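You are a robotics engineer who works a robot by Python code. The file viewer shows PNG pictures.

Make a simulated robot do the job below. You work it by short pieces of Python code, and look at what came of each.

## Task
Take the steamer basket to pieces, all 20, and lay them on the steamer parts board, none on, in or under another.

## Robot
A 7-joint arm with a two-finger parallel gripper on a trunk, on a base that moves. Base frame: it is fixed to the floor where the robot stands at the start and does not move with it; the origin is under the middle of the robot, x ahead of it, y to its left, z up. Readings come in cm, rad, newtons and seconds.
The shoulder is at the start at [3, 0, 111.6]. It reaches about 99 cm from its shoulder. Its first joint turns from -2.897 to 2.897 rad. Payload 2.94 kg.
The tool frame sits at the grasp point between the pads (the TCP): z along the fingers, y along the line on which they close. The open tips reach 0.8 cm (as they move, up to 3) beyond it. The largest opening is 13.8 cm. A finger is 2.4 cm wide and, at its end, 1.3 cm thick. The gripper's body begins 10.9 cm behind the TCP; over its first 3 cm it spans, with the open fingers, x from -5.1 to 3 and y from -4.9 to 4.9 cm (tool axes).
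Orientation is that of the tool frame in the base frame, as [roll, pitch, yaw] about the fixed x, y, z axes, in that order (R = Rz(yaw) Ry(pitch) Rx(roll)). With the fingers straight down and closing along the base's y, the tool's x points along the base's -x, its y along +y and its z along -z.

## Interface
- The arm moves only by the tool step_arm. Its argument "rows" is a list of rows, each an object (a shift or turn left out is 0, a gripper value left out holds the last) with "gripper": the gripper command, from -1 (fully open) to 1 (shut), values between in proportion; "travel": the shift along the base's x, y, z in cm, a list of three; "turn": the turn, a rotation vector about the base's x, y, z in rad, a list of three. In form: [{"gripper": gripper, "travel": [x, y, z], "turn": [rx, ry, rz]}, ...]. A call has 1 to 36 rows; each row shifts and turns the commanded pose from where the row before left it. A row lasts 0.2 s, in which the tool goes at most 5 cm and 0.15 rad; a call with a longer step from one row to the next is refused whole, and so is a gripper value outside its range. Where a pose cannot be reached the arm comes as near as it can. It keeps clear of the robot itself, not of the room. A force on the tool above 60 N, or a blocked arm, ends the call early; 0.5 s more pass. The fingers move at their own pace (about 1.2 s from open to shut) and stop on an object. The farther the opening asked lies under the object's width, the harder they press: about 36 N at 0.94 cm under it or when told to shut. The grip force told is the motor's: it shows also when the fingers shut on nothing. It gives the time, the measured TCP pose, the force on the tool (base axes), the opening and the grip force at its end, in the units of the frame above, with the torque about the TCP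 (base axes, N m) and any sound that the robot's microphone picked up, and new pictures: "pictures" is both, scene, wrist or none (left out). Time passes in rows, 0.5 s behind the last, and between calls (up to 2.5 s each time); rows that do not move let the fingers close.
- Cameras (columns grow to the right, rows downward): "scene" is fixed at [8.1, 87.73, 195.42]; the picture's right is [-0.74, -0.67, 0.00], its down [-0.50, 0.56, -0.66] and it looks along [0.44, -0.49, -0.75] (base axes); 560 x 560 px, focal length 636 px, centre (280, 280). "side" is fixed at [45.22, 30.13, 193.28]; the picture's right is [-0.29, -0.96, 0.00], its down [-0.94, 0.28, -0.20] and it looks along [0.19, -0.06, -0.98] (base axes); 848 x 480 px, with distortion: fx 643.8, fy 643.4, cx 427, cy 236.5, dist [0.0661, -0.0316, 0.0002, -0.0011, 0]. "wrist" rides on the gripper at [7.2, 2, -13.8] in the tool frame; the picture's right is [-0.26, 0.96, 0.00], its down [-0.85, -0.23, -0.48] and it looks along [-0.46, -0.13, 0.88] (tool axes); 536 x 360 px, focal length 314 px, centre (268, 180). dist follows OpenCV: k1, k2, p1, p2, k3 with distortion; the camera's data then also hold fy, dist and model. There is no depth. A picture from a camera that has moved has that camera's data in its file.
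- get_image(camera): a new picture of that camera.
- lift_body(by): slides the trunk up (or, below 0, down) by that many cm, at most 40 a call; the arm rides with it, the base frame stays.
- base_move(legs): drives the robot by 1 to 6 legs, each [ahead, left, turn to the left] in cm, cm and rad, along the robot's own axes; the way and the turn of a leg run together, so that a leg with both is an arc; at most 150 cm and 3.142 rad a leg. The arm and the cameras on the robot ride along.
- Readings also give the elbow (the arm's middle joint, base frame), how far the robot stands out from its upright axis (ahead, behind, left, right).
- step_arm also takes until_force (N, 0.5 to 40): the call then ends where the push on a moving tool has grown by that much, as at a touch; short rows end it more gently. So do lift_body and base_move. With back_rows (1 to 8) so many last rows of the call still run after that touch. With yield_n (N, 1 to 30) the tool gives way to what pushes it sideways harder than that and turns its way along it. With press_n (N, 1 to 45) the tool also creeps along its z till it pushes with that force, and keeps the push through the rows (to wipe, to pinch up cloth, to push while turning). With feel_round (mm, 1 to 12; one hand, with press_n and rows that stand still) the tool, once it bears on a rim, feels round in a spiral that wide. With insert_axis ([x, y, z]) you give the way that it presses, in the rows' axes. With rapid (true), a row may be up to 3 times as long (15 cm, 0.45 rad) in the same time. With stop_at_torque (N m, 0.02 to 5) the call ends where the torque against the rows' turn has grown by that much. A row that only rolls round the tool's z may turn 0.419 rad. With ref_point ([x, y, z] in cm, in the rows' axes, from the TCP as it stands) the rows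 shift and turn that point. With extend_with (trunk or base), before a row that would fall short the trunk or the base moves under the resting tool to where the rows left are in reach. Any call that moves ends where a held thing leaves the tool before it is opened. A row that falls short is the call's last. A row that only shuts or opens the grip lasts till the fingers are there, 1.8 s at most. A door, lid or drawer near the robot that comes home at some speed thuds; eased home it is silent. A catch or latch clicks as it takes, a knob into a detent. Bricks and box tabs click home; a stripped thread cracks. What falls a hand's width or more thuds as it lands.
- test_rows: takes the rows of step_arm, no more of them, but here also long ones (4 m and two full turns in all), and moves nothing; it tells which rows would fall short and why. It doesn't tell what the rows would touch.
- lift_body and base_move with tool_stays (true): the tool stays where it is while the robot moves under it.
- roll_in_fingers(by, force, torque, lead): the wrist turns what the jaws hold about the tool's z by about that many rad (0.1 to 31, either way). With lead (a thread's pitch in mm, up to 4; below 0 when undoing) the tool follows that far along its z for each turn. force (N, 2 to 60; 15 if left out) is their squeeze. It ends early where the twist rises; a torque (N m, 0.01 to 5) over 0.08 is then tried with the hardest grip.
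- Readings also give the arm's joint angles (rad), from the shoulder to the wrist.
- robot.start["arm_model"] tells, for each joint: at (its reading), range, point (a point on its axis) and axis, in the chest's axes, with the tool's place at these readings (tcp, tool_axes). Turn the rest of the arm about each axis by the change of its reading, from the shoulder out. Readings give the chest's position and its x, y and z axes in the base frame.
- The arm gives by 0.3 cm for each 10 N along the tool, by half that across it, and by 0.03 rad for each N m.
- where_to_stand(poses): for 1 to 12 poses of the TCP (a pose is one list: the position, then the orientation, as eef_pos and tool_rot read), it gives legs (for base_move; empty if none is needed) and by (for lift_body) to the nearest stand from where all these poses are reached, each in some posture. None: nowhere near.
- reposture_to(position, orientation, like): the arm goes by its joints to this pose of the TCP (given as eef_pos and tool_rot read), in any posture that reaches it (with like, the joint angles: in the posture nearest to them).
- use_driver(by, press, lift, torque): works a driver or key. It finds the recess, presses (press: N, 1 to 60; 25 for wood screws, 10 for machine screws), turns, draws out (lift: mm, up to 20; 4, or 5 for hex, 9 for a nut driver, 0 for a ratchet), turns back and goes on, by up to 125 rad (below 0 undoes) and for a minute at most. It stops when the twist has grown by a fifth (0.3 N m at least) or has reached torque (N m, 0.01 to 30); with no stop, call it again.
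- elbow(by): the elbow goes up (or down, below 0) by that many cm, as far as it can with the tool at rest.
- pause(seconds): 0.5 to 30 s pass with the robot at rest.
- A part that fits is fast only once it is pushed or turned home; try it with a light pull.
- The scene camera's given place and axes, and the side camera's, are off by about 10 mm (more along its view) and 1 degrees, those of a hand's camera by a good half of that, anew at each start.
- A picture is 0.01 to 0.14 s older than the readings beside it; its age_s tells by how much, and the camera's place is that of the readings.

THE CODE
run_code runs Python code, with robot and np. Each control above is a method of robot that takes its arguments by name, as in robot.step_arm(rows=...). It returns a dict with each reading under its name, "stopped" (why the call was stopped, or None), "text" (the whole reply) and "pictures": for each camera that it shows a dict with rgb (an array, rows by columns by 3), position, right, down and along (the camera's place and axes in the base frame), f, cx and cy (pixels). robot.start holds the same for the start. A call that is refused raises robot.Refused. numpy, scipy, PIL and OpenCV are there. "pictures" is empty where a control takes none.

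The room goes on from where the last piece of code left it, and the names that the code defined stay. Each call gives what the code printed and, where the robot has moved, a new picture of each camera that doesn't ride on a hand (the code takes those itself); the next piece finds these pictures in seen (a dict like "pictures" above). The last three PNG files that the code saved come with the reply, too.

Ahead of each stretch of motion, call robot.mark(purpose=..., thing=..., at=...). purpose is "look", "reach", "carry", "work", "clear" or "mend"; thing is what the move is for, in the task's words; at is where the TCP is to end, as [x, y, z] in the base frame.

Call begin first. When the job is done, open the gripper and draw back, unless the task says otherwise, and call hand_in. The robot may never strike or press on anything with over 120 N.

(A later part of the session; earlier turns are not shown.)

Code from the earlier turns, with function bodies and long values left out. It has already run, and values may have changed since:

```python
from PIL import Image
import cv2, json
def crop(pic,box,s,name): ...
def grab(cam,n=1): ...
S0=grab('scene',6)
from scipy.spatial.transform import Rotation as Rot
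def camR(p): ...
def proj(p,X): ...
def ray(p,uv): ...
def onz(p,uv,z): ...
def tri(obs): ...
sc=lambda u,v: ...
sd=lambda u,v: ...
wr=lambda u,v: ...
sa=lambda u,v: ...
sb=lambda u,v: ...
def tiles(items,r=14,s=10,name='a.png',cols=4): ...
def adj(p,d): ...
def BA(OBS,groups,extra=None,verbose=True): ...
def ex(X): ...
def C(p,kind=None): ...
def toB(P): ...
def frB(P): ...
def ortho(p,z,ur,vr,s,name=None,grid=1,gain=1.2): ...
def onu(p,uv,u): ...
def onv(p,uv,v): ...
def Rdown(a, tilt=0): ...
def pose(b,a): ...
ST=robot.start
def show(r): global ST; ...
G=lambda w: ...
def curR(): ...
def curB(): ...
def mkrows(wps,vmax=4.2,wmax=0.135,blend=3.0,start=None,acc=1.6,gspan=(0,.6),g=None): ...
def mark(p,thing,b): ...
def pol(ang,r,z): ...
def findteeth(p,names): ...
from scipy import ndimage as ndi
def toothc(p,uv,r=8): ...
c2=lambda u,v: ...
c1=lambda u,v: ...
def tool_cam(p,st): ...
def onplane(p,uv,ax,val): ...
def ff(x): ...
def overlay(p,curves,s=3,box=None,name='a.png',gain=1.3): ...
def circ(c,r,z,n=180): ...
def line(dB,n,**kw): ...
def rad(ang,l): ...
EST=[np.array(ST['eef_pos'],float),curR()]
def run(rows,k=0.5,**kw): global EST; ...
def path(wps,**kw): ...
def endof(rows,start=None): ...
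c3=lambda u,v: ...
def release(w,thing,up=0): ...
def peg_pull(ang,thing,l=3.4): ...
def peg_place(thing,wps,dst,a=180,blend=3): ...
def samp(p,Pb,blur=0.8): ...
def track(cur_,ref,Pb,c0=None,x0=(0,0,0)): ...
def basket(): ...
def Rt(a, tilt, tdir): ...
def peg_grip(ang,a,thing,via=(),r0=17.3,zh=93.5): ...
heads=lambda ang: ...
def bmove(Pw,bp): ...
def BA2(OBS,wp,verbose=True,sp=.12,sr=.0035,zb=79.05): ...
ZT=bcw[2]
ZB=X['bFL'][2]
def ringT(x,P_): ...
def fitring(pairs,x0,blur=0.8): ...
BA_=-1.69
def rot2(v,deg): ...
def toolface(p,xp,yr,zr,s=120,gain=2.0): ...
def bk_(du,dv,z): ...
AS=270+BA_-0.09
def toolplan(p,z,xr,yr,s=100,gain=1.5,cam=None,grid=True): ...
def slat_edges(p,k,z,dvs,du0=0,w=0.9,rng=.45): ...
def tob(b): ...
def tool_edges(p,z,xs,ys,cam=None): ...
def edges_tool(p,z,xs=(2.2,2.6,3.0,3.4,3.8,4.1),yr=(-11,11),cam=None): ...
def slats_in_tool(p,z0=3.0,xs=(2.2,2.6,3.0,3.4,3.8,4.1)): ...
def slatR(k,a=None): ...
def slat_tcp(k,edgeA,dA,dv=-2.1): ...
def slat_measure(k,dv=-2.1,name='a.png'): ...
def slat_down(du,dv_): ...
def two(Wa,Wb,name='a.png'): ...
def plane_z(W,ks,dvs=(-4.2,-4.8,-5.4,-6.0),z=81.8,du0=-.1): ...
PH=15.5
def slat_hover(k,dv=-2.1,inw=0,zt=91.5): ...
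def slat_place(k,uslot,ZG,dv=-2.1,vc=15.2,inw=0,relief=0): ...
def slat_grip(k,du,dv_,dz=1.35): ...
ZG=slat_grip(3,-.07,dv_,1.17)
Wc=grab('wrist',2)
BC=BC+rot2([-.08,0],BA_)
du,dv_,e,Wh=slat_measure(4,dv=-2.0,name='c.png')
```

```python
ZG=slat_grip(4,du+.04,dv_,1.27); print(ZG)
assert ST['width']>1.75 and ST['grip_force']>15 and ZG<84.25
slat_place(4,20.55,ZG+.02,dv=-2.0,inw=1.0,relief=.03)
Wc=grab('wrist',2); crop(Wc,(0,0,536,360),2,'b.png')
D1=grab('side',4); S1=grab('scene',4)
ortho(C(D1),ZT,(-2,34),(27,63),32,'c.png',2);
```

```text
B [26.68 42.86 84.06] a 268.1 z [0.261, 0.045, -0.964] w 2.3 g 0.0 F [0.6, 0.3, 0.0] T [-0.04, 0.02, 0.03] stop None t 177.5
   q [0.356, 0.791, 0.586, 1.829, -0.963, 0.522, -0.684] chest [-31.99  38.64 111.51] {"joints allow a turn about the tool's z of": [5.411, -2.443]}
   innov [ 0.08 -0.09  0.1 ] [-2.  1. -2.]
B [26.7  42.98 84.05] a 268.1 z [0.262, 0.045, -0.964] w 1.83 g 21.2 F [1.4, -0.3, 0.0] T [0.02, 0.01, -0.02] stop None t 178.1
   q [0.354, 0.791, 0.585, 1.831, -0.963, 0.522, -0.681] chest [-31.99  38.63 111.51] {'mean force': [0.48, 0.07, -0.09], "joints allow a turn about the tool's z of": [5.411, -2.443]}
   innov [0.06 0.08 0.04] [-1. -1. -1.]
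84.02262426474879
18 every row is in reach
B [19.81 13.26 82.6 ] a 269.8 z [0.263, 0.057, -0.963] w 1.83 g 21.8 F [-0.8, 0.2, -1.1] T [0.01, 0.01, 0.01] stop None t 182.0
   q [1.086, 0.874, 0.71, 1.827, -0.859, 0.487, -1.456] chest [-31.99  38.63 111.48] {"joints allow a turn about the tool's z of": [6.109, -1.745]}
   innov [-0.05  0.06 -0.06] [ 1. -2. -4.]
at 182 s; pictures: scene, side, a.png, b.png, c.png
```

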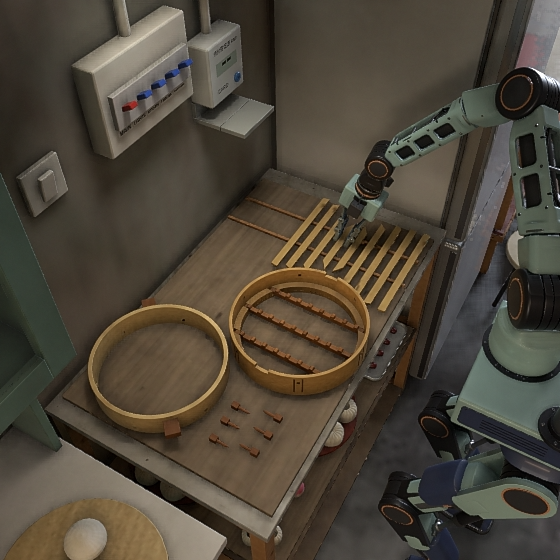

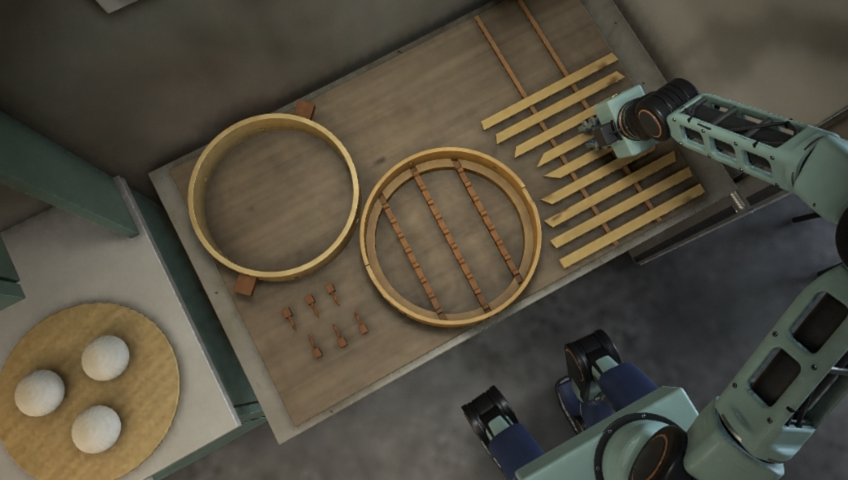

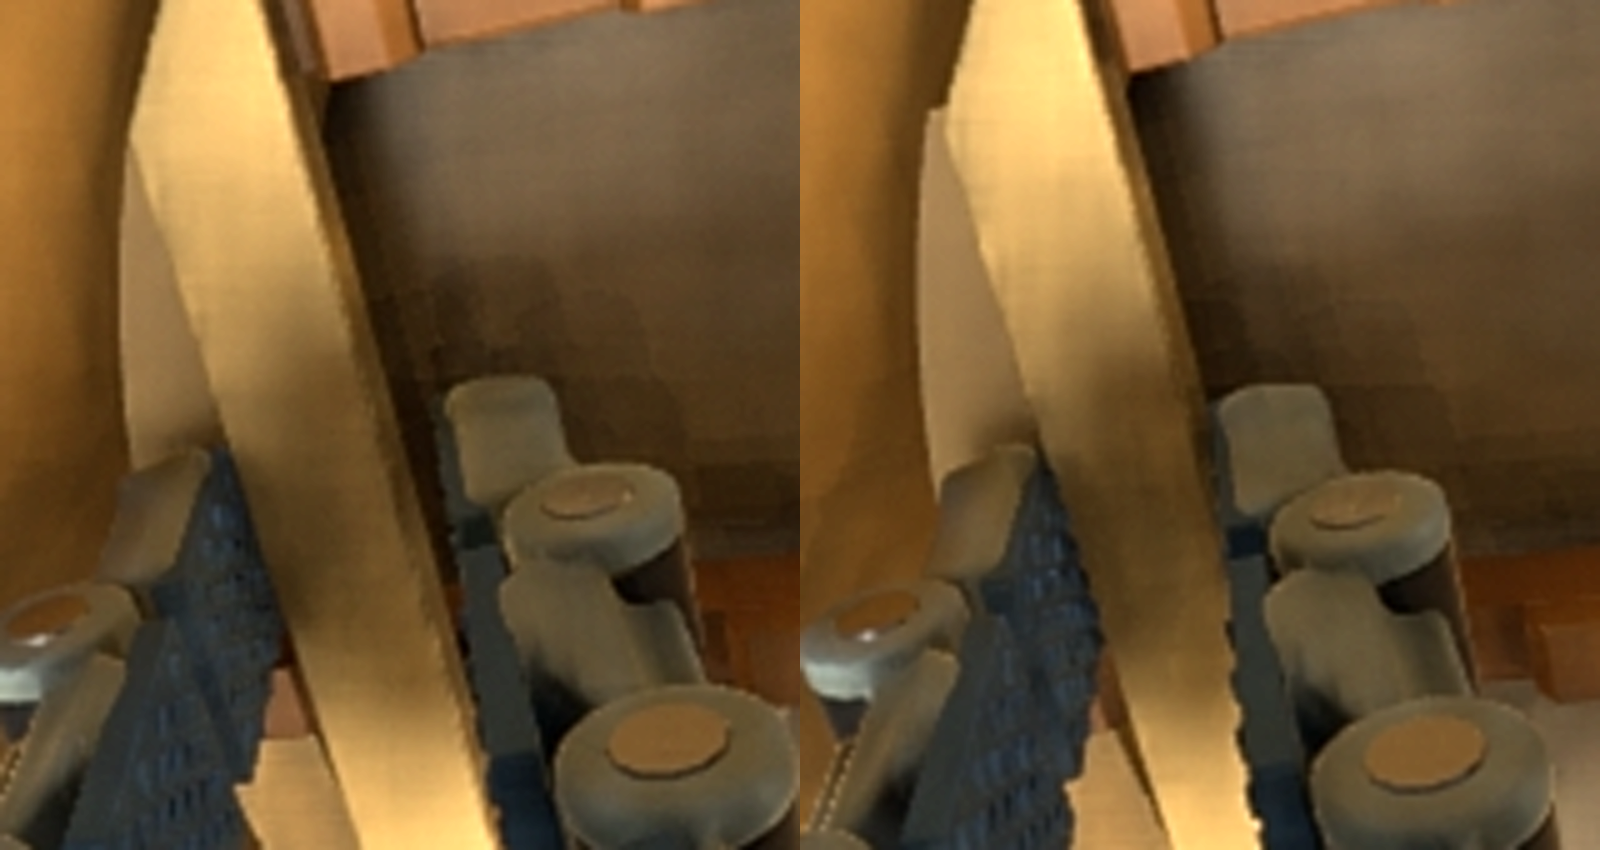

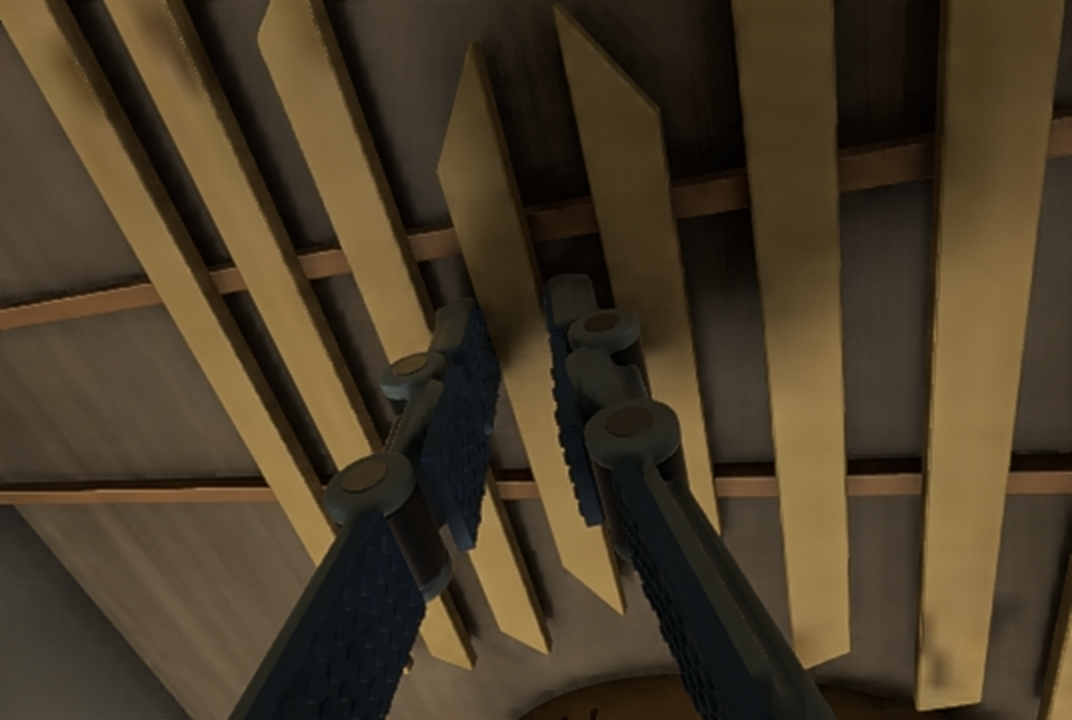

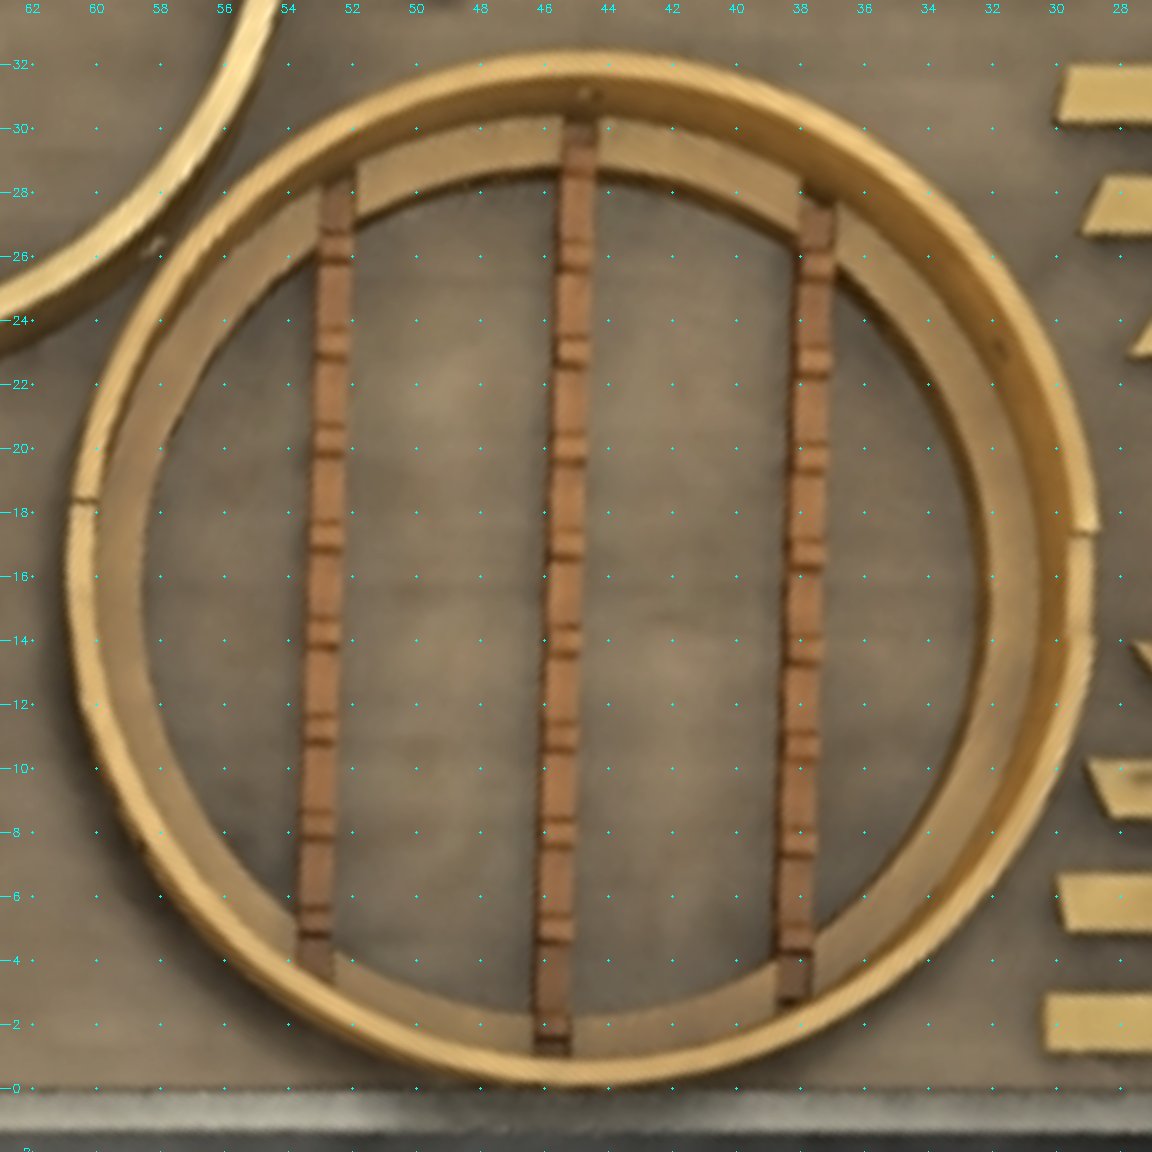

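```python
s=C(S0)
print('red lever',onu(s,(125,108),46.5),'fuse box low front',onu(s,(112,158),50),onu(s,(192,94),50),'meter',onu(s,(213,108),48),'shelf',onu(s,(245,137),40.3))
AB=180-1.7
BARS={'R':np.array([15.3,37.8]),'M':np.array([15.53,45.35]),'L':np.array([15.8,52.83])}
ZBAR=83.15
def bar_reach(n,zend,zt=91.5,lean=True):
    b=toB(EST[0]); zt_=EST[1].as_matrix()[:,2]; up=toB(EST[0]-zt_*np.array([.3,.3,1])*7.5)
    mid=BARS[n]+(up[:2]-BARS[n])*.06
    return path([((up[0],up[1],zt),None),((*mid,zt),AB),((*BARS[n],zend+2.5),AB),((*BARS[n],zend),AB)],blend=[4,3.5,1])
def bar_carry(uslot,zend,start=None,vc=37):
    st0=start or EST
    pre=line([0,0,.4],1)+line([0,0,1.1],1)+line([0,0,2.1],1)+line([0,0,2.6],1)
    st=endof(pre,st0); b=toB(st[0])
    return pre+path([((b[0]+.5,b[1],91.0),AB+2),((uslot-5,vc+(b[1]-vc)*.15,91.0),268),((uslot,vc,89.5),270),((uslot,vc,zend),270)],blend=[1.2,3,2.5],start=st)
r1=bar_reach('R',ZBAR); r2=bar_carry(39.9,82.0,endof(r1))
print(len(r1),len(r2))
def merge(rows,n):
    out=[]
    for i in range(0,len(rows),n):
        R_=Rot.identity(); t=np.zeros(3)
        for r_ in rows[i:i+n]: t+=r_.get('travel',[0,0,0]); R_=Rot.from_rotvec(r_.get('turn',[0,0,0]))*R_
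        out.append({'travel':t.tolist(),'turn':R_.as_rotvec().tolist()})
    return out
print(robot.test_rows(rows=merge(r1,3)+r2)['text'])
```

```text
red lever [ 46.5   53.19 134.21] fuse box low front [ 50.    55.84 123.91] [ 50.    30.2  123.47] meter [ 48.    26.13 118.41] shelf [ 40.3   25.78 113.25]
19 21
every row is in reach
at 182 s; pictures: scene, side
```

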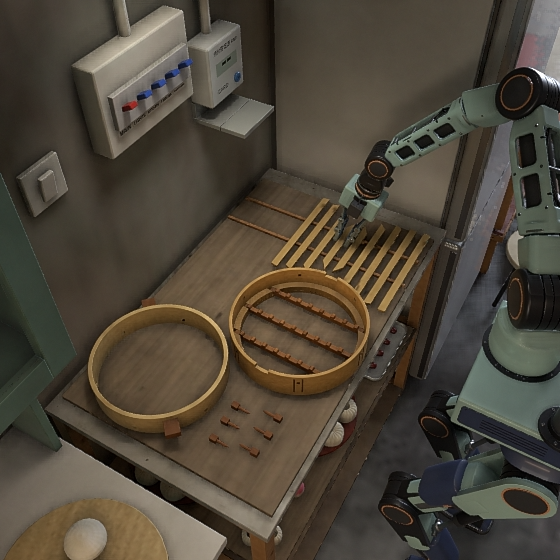

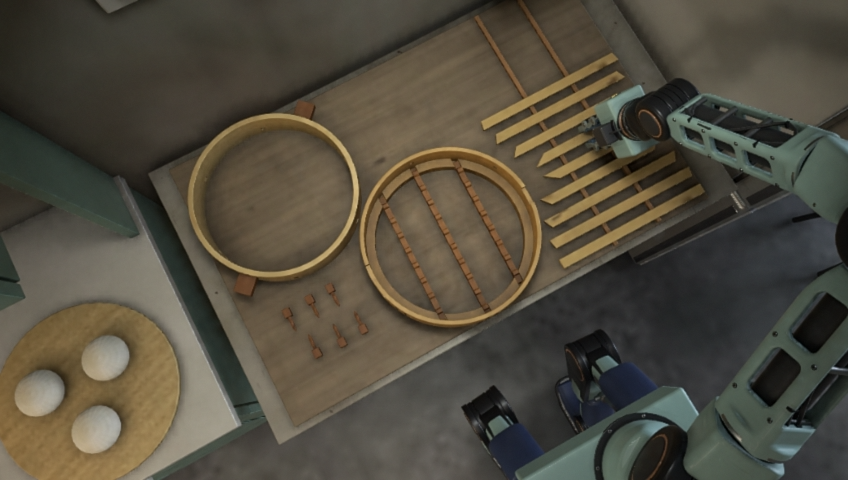

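```python
def bar_hover(n,w_rel):
    mark('reach','cross bar',(*BARS[n],ZBAR))
    b=toB(EST[0]); zt_=EST[1].as_matrix()[:,2]; up=toB(EST[0]-zt_*np.array([.3,.3,1])*7.5)
    rows=[{'gripper':G(w_rel)}]+path([((up[0],up[1],91.5),None),((*BARS[n],91.5),AB),((*BARS[n],ZBAR+2.2),AB)],blend=[3.5,4],g=G(2.3),gspan=(.25,1))
    t=robot.test_rows(rows=rows)['text']; print(len(rows),t); assert t.startswith('every')
    run(rows)
    W=grab('wrist',3); z=curB()[2]-81.2
    Image.fromarray(toolplan(W,z,(-2,9),(-4,4),90,gain=1.6)).save('a.png')
    ys=np.arange(-1.6,1.6,.01); out=[]
    for x_ in (3,6):
        pr=np.array([W['rgb'][...,0].astype(float)-W['rgb'][...,2]]*3).transpose(1,2,0)
        p_=tool_edges({'rgb':pr},z,np.array([x_-.4,x_,x_+.4]),ys); g=np.gradient(ndi.gaussian_filter1d(p_,3)); out.append((ys[g.argmax()],ys[g.argmin()]))
    print('edges',np.array(out)); return np.array(out)
e=bar_hover('R',2.3)
```

```text
19 every row is in reach
B [15.43 37.61 85.45] a 178.4 z [0.004, 0.002, -1.0] w 2.34 g 0.1 F [-0.4, -0.2, -0.9] T [0.01, 0.0, 0.02] stop None t 186.4
   q [0.37, 0.611, 0.422, 1.991, -0.415, 0.618, 0.353] chest [-31.98  38.64 111.51] {"joints allow a turn about the tool's z of": [3.84, -4.014]}
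   innov [ 0.13 -0.19  0.1 ] [ 2. -4.  1.]
edges [[-0.43  0.69]
 [-0.42  0.69]]
at 186 s; pictures: scene, side, a.png
```

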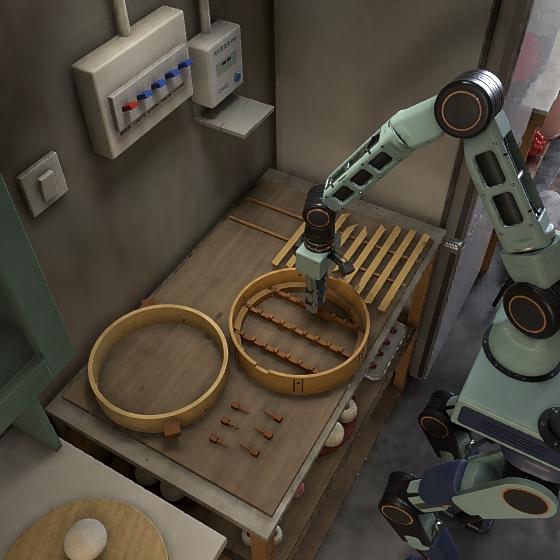

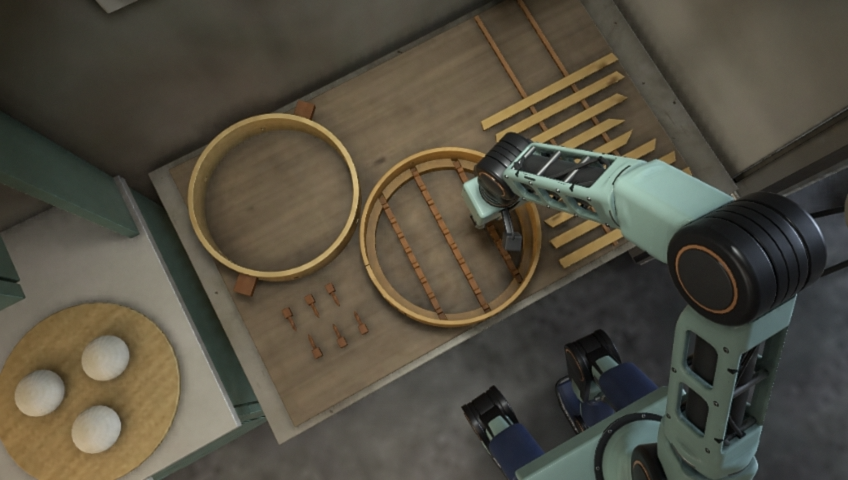

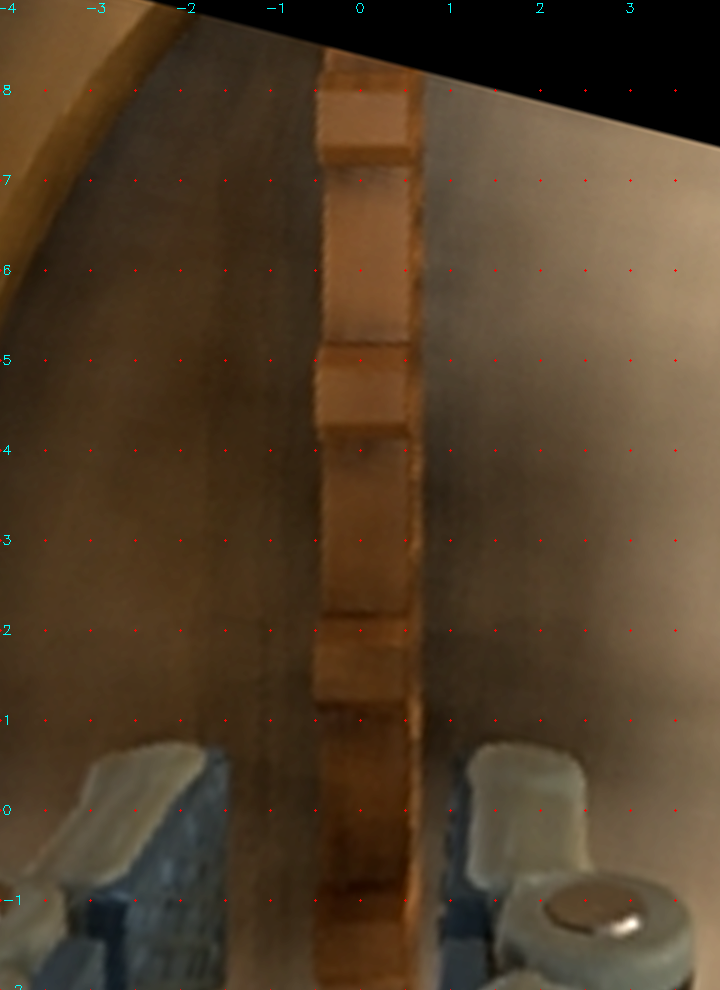

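```python
def bar_grip(e):
    dy=e[0,0]+.5; dz=ZBAR-toB(EST[0])[2]
    run(line([0,dy,dz*.55],1)+line([0,0,dz*.33],1)+line([0,0,dz*.12],1)+[{'gripper':G(.35)}],k=.3)
    assert .85<ST['width']<1.1 and np.linalg.norm(ST['contact_force'])<4
    return toB(EST[0])[2]
ZG=bar_grip(e)
mark('carry','cross bar',(39.9,37,ZG-1.2))
rows=bar_carry(39.9,ZG-1.2+.6); t=robot.test_rows(rows=rows)['text']; print(len(rows),t); assert t.startswith('every')
r=run(rows); assert not r['stopped']
run(line([0,0,-.98],7),until_force=2)
print(ZG-toB(EST[0])[2])
Wc=grab('wrist',2); crop(Wc,(0,0,536,360),2,'b.png')
```

```text
B [15.31 37.89 83.25] a 178.4 z [0.004, 0.002, -1.0] w 1.02 g 24.1 F [0.8, 0.1, 0.9] T [-0.06, 0.09, 0.02] stop None t 188.0
   q [0.342, 0.654, 0.389, 1.997, -0.442, 0.567, 0.377] chest [-32.    38.63 111.51] {"joints allow a turn about the tool's z of": [3.84, -4.014]}
   innov [-0.05  0.12  0.1 ] [ 1. -2.  2.]
21 every row is in reach
B [39.66 37.11 82.47] a 270.1 z [0.002, 0.0, -1.0] w 1.02 g 23.8 F [0.5, -0.3, -0.3] T [0.06, 0.0, 0.01] stop None t 192.7
   q [0.251, 1.316, 0.693, 0.733, -0.709, 1.255, -1.358] chest [-31.93  38.71 111.51] {"joints allow a turn about the tool's z of": [4.712, -1.745]}
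   innov [-0.24  0.11 -0.11] [ 0. -2.  2.]
B [39.64 37.11 82.45] a 269.9 z [0.001, 0.002, -1.0] w 1.02 g 23.7 F [0.6, -0.1, 0.5] T [0.15, 0.03, 0.01] stop stopped in row 3: the force on the tool changed by as much as was asked; the commanded pose now lies on the row's line, as far along as the tool got t 193.8
   q [0.251, 1.314, 0.693, 0.735, -0.707, 1.253, -1.356] chest [-31.93  38.71 111.5 ] {"joints allow a turn about the tool's z of": [4.712, -1.745], 'stopped in row 3': "the force on the tool changed by as much as was asked; the commanded pose now lies on the row's line, as far along as the tool got"}
   innov [-0.14  0.05  0.91] [ 2. -0. -2.]
0.730000000000004
at 194 s; pictures: scene, side, b.png
```

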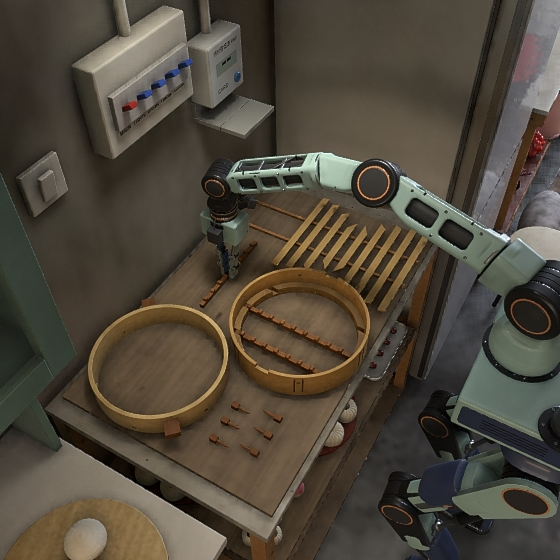

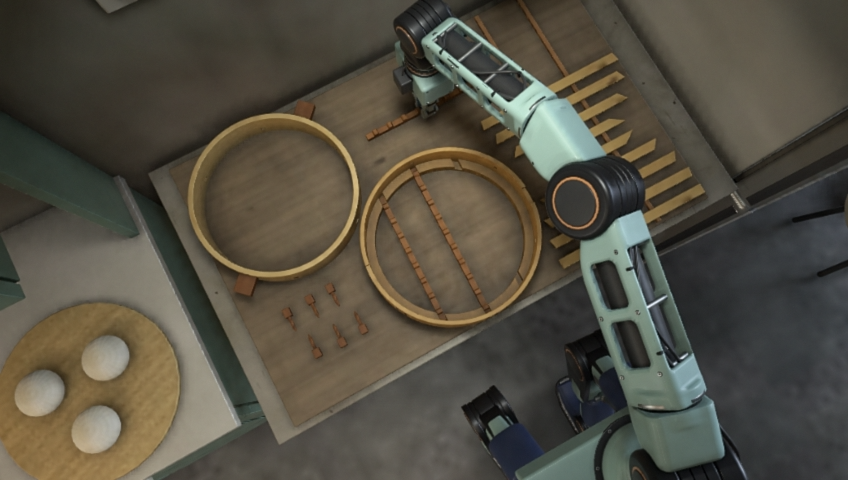

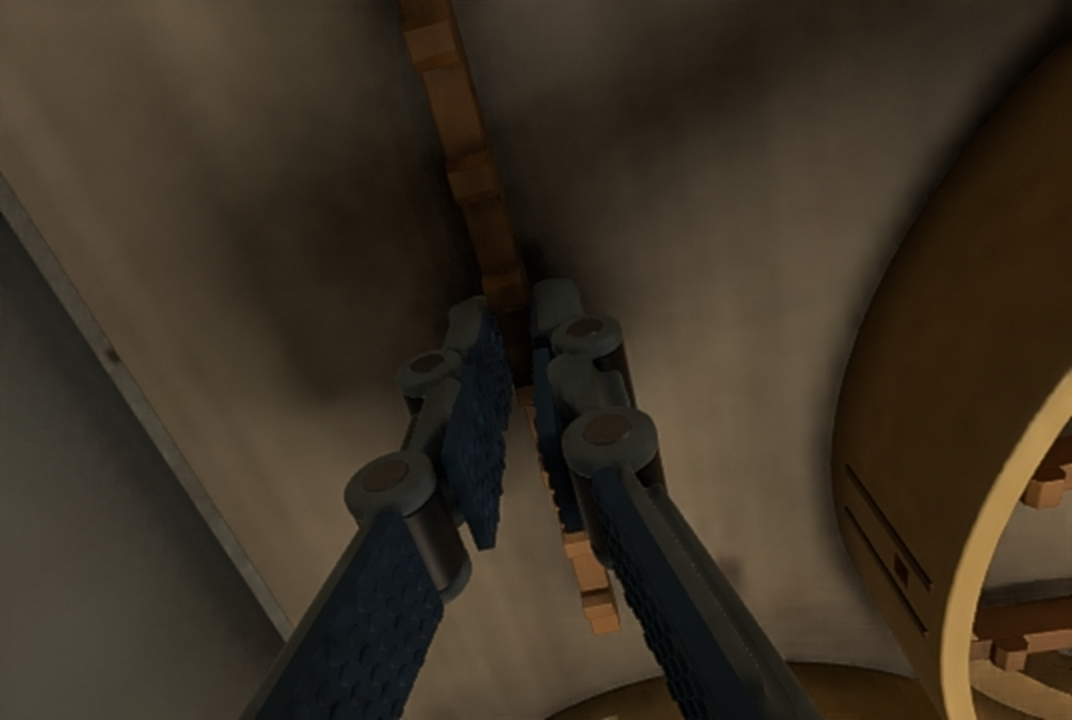

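```python
Wc=grab('wrist',4); D1=grab('side',4); S1=grab('scene',4)
Image.fromarray(np.hstack([np.clip(cv2.resize(Wc['rgb'][0:170,170:300],None,fx=6,fy=6,interpolation=cv2.INTER_CUBIC)*2.5,0,255).astype(np.uint8),np.clip(cv2.resize(Wc['rgb'][170:340,230:360],None,fx=6,fy=6,interpolation=cv2.INTER_CUBIC)*1.5,0,255).astype(np.uint8)])).save('a.png')
u0=39.75
cur=[(np.array([[u0+du_,v_,z_] for v_ in np.arange(24.7,49.6,.5)]),col) for du_,z_,col in((-.5,ZB,(0,255,255)),(-.5,ZB+1.2,(255,0,0)),(.5,ZB+1.2,(255,0,0)))]
overlay(S1,cur,12,(185,230,275,315),'b.png')
r=robot.get_image(camera='wrist'); print(ST['text'])
```

```text
time_s: 193.8
eef_pos: [90.73, 17.89, 82.45]
tool_rot: [-3.14, 0.002, -1.357]
contact_force: [0.6, -0.1, 0.5]
ft_torque: [0.15, 0.03, 0.01]
width: 1.02
grip_force: 23.7
joint angles: [0.251, 1.314, 0.693, 0.735, -0.707, 1.253, -1.356]
elbow: [58.66, 5.72, 118.21]
joints allow a turn about the tool's z of: [4.712, -1.745]
trunk travel left (down, up): [-33.5, 11.8]
robot x, y, heading: [20.25, 4.59, 0.209]
stands out: [76.4, 28.3, 28.3, 28.3]
chest position: [20.47, 4.2, 111.5]
chest axes: [[0.9771, 0.2128, 0.0001], [-0.2128, 0.9771, 0.0], [-0.0001, -0.0001, 1.0]]
stopped in row 3: the force on the tool changed by as much as was asked; the commanded pose now lies on the row's line, as far along as the tool got
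at 194 s; pictures: a.png, b.png
```

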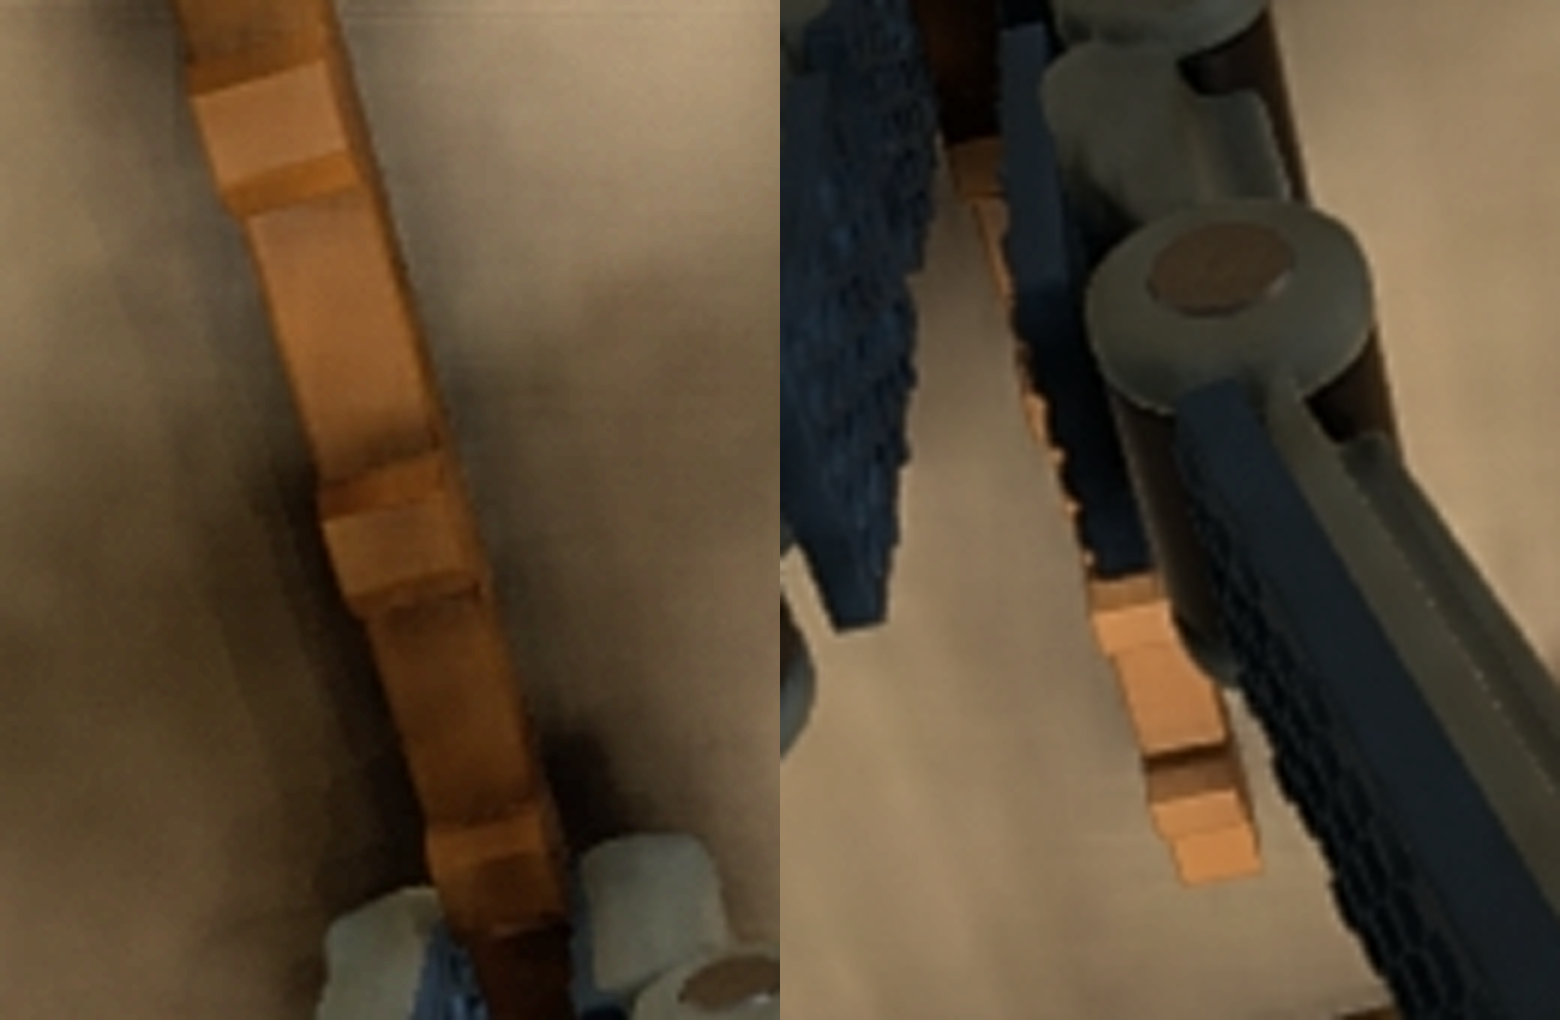

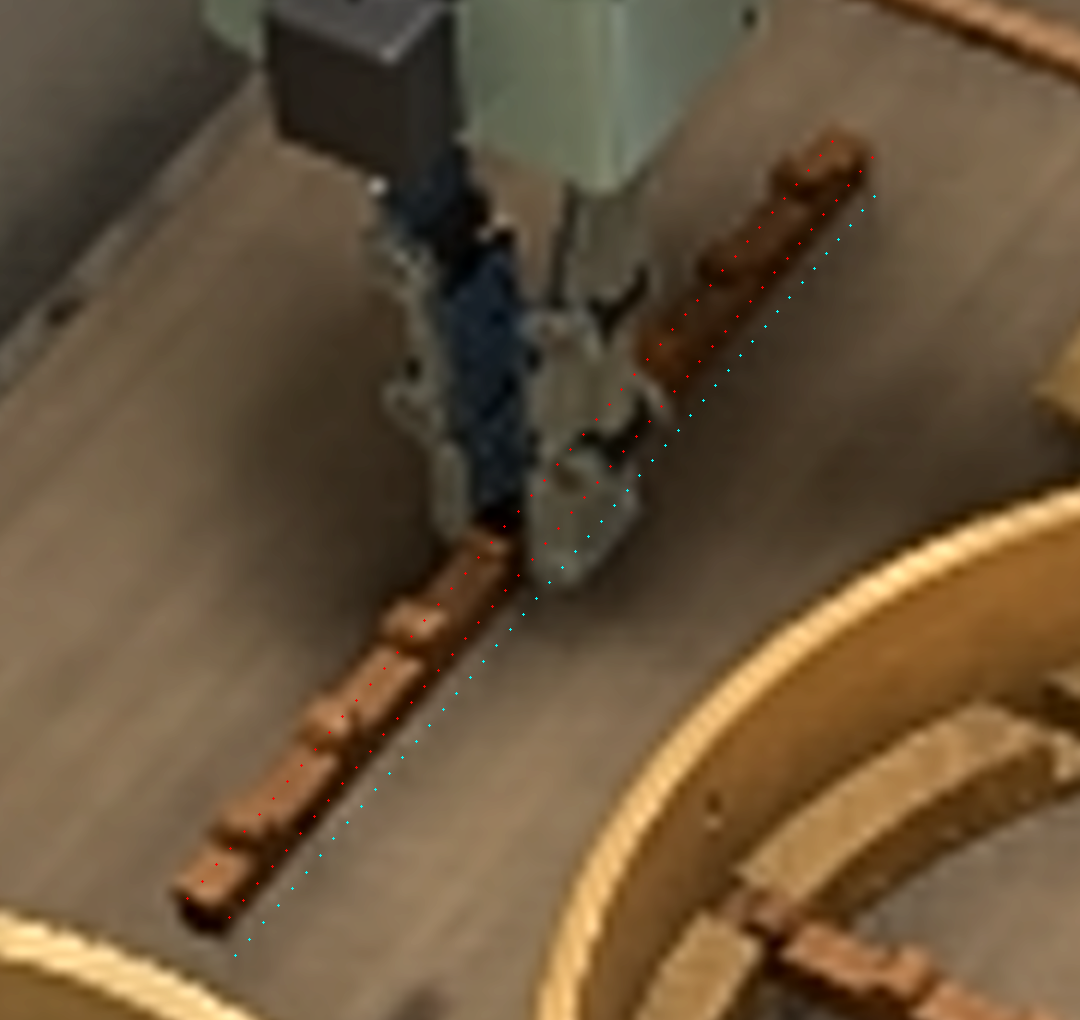

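```python
e=bar_hover('L',1.7)
assert abs(e[0,0]+.5)<.35 and abs(e[0,0]-e[1,0])<.08
ZG=bar_grip(e)
mark('carry','cross bar',(37.0,37,ZG-.9))
rows=bar_carry(37.0,ZG-.45); t=robot.test_rows(rows=rows)['text']; print(len(rows),t); assert t.startswith('every')
r=run(rows); assert not r['stopped']
run(line([0,0,-.75],5),until_force=2)
print(ZG-toB(EST[0])[2])
Wc=grab('wrist',2); crop(Wc,(0,0,536,360),2,'b.png')
```

```text
19 every row is in reach
B [16.06 52.74 85.17] a 178.5 z [0.002, 0.001, -1.0] w 2.33 g 0.0 F [0.5, 0.3, -0.6] T [0.02, -0.06, 0.0] stop None t 198.2
   q [0.031, 0.665, 0.421, 1.89, -0.419, 0.672, 0.668] chest [-31.92  38.72 111.47] {"joints allow a turn about the tool's z of": [3.491, -4.189]}
   innov [ 0.26 -0.09 -0.18] [ 1. -2.  3.]
edges [[-0.46  0.62]
 [-0.45  0.6 ]]
B [16.02 52.92 83.12] a 178.5 z [0.002, 0.001, -1.0] w 1.02 g 23.2 F [0.8, -0.6, -0.6] T [0.02, -0.02, 0.02] stop None t 199.8
   q [0.009, 0.705, 0.394, 1.89, -0.44, 0.63, 0.686] chest [-31.93  38.72 111.47] {"joints allow a turn about the tool's z of": [3.491, -4.189]}
   innov [ 0.1   0.1  -0.03] [ 0. -1.  2.]
21 every row is in reach
B [37.   37.01 82.66] a 269.9 z [-0.001, -0.001, -1.0] w 1.02 g 23.4 F [-0.2, -0.1, 0.5] T [0.02, -0.01, 0.0] stop None t 204.5
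   q [0.328, 1.215, 0.705, 0.967, -0.723, 1.173, -1.279] chest [-31.96  38.74 111.16] {"joints allow a turn about the tool's z of": [4.712, -1.745]}
   innov [ 0.    0.01 -0.03] [-1.  1. -1.]
B [37.05 37.02 82.41] a 269.9 z [0.001, 0.0, -1.0] w 1.02 g 23.0 F [-0.1, 0.8, 1.0] T [0.12, 0.06, -0.01] stop stopped in row 5: the force on the tool changed by as much as was asked; the commanded pose now lies on the row's line, as far along as the tool got t 206.0
   q [0.328, 1.22, 0.703, 0.967, -0.721, 1.166, -1.279] chest [-31.98  38.73 111.16] {"joints allow a turn about the tool's z of": [4.712, -1.745], 'stopped in row 5': "the force on the tool changed by as much as was asked; the commanded pose now lies on the row's line, as far along as the tool got"}
   innov [0.05 0.01 0.48] [ 1. -1. -1.]
0.7310000000000088
at 206 s; pictures: scene, side, a.png, b.png
```

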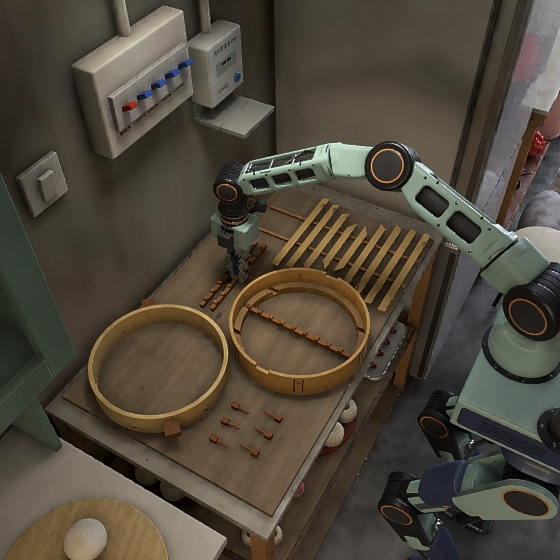

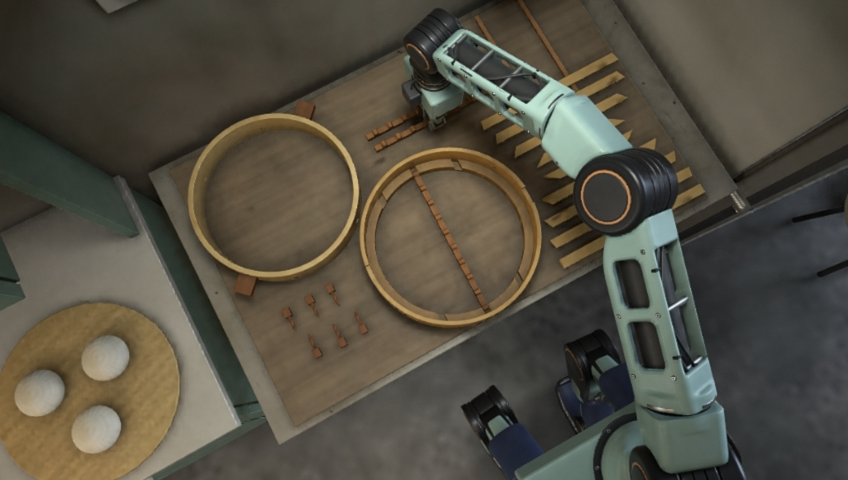

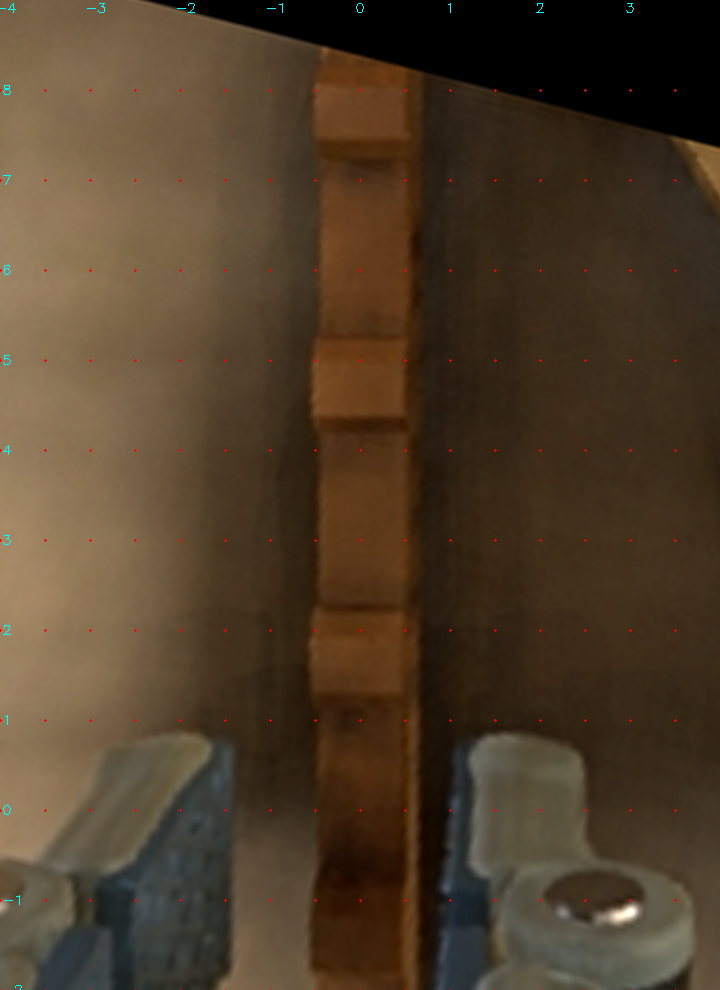

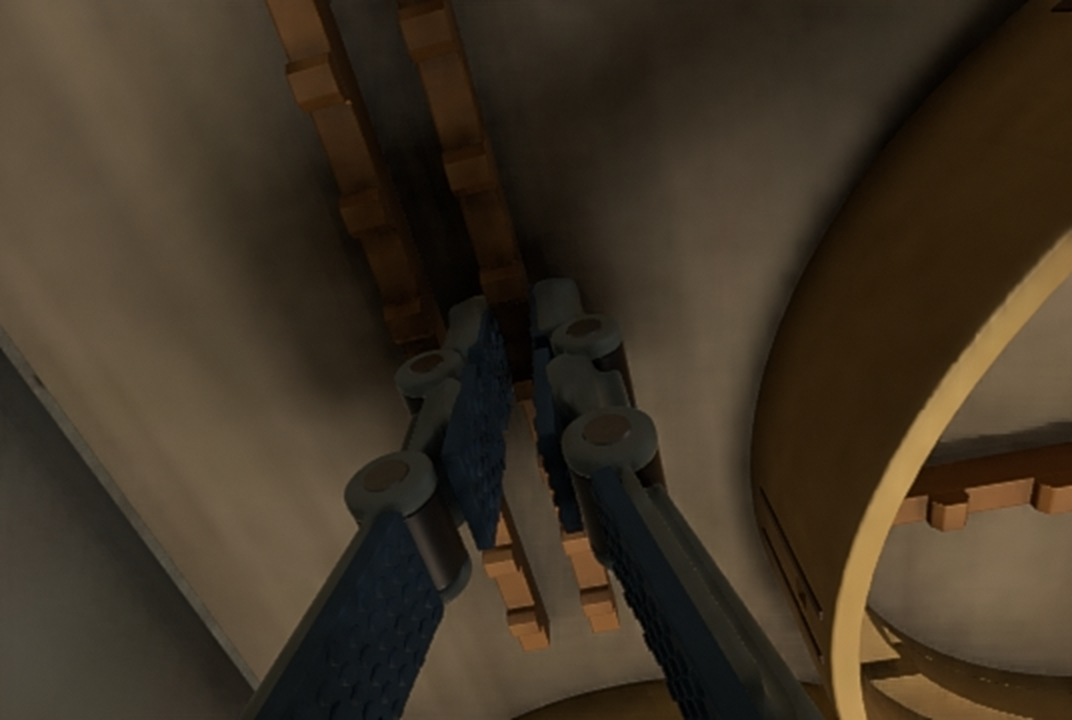

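```python
print(BARS,AB,ZBAR,curB())
print({k:v for k,v in ST.items() if k not in('pictures','text')})
```

```text
{'R': array([15.3, 37.8]), 'M': array([15.53, 45.35]), 'L': array([15.8 , 52.83])} 178.3 83.15 [37.05 37.02 82.41]
{'stopped': "stopped in row 5: the force on the tool changed by as much as was asked; the commanded pose now lies on the row's line, as far along as the tool got", 'time_s': 206.0, 'eef_pos': [88.22, 17.25, 82.41], 'tool_rot': [-3.141, 0.0, -1.357], 'contact_force': [-0.1, 0.8, 1.0], 'ft_torque': [0.12, 0.06, -0.01], 'width': 1.02, 'grip_force': 23.0, 'joint angles': [0.328, 1.22, 0.703, 0.967, -0.721, 1.166, -1.279], 'elbow': [57.88, 3.14, 121.2], "joints allow a turn about the tool's z of": [4.712, -1.745], 'trunk travel left (down, up)': [-33.1, 12.3], 'robot x, y, heading': [20.25, 4.59, 0.209], 'stands out': [73.8, 28.3, 28.3, 28.3], 'chest position': [20.41, 4.21, 111.16], 'chest axes': [[0.9771, 0.2128, 0.0001], [-0.2128, 0.9771, 0.0], [-0.0001, 0.0, 1.0]], 'stopped in row 5': "the force on the tool changed by as much as was asked; the commanded pose now lies on the row's line, as far along as the tool got"}
at 206 s; pictures: none, as the robot has not moved
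```

```python
S=grab('side',4)
ortho(C(S),80,(-4,56),(-2,88),11,'a.png',grid=5)
Sc=grab('scene',3); Image.fromarray(Sc['rgb']).resize((1120,1120),Image.LANCZOS).save('b.png')
W=grab('wrist',2); Image.fromarray(W['rgb']).resize((1072,720),Image.LANCZOS).save('c.png')
```

```text
at 206 s; pictures: a.png, b.png, c.png
```

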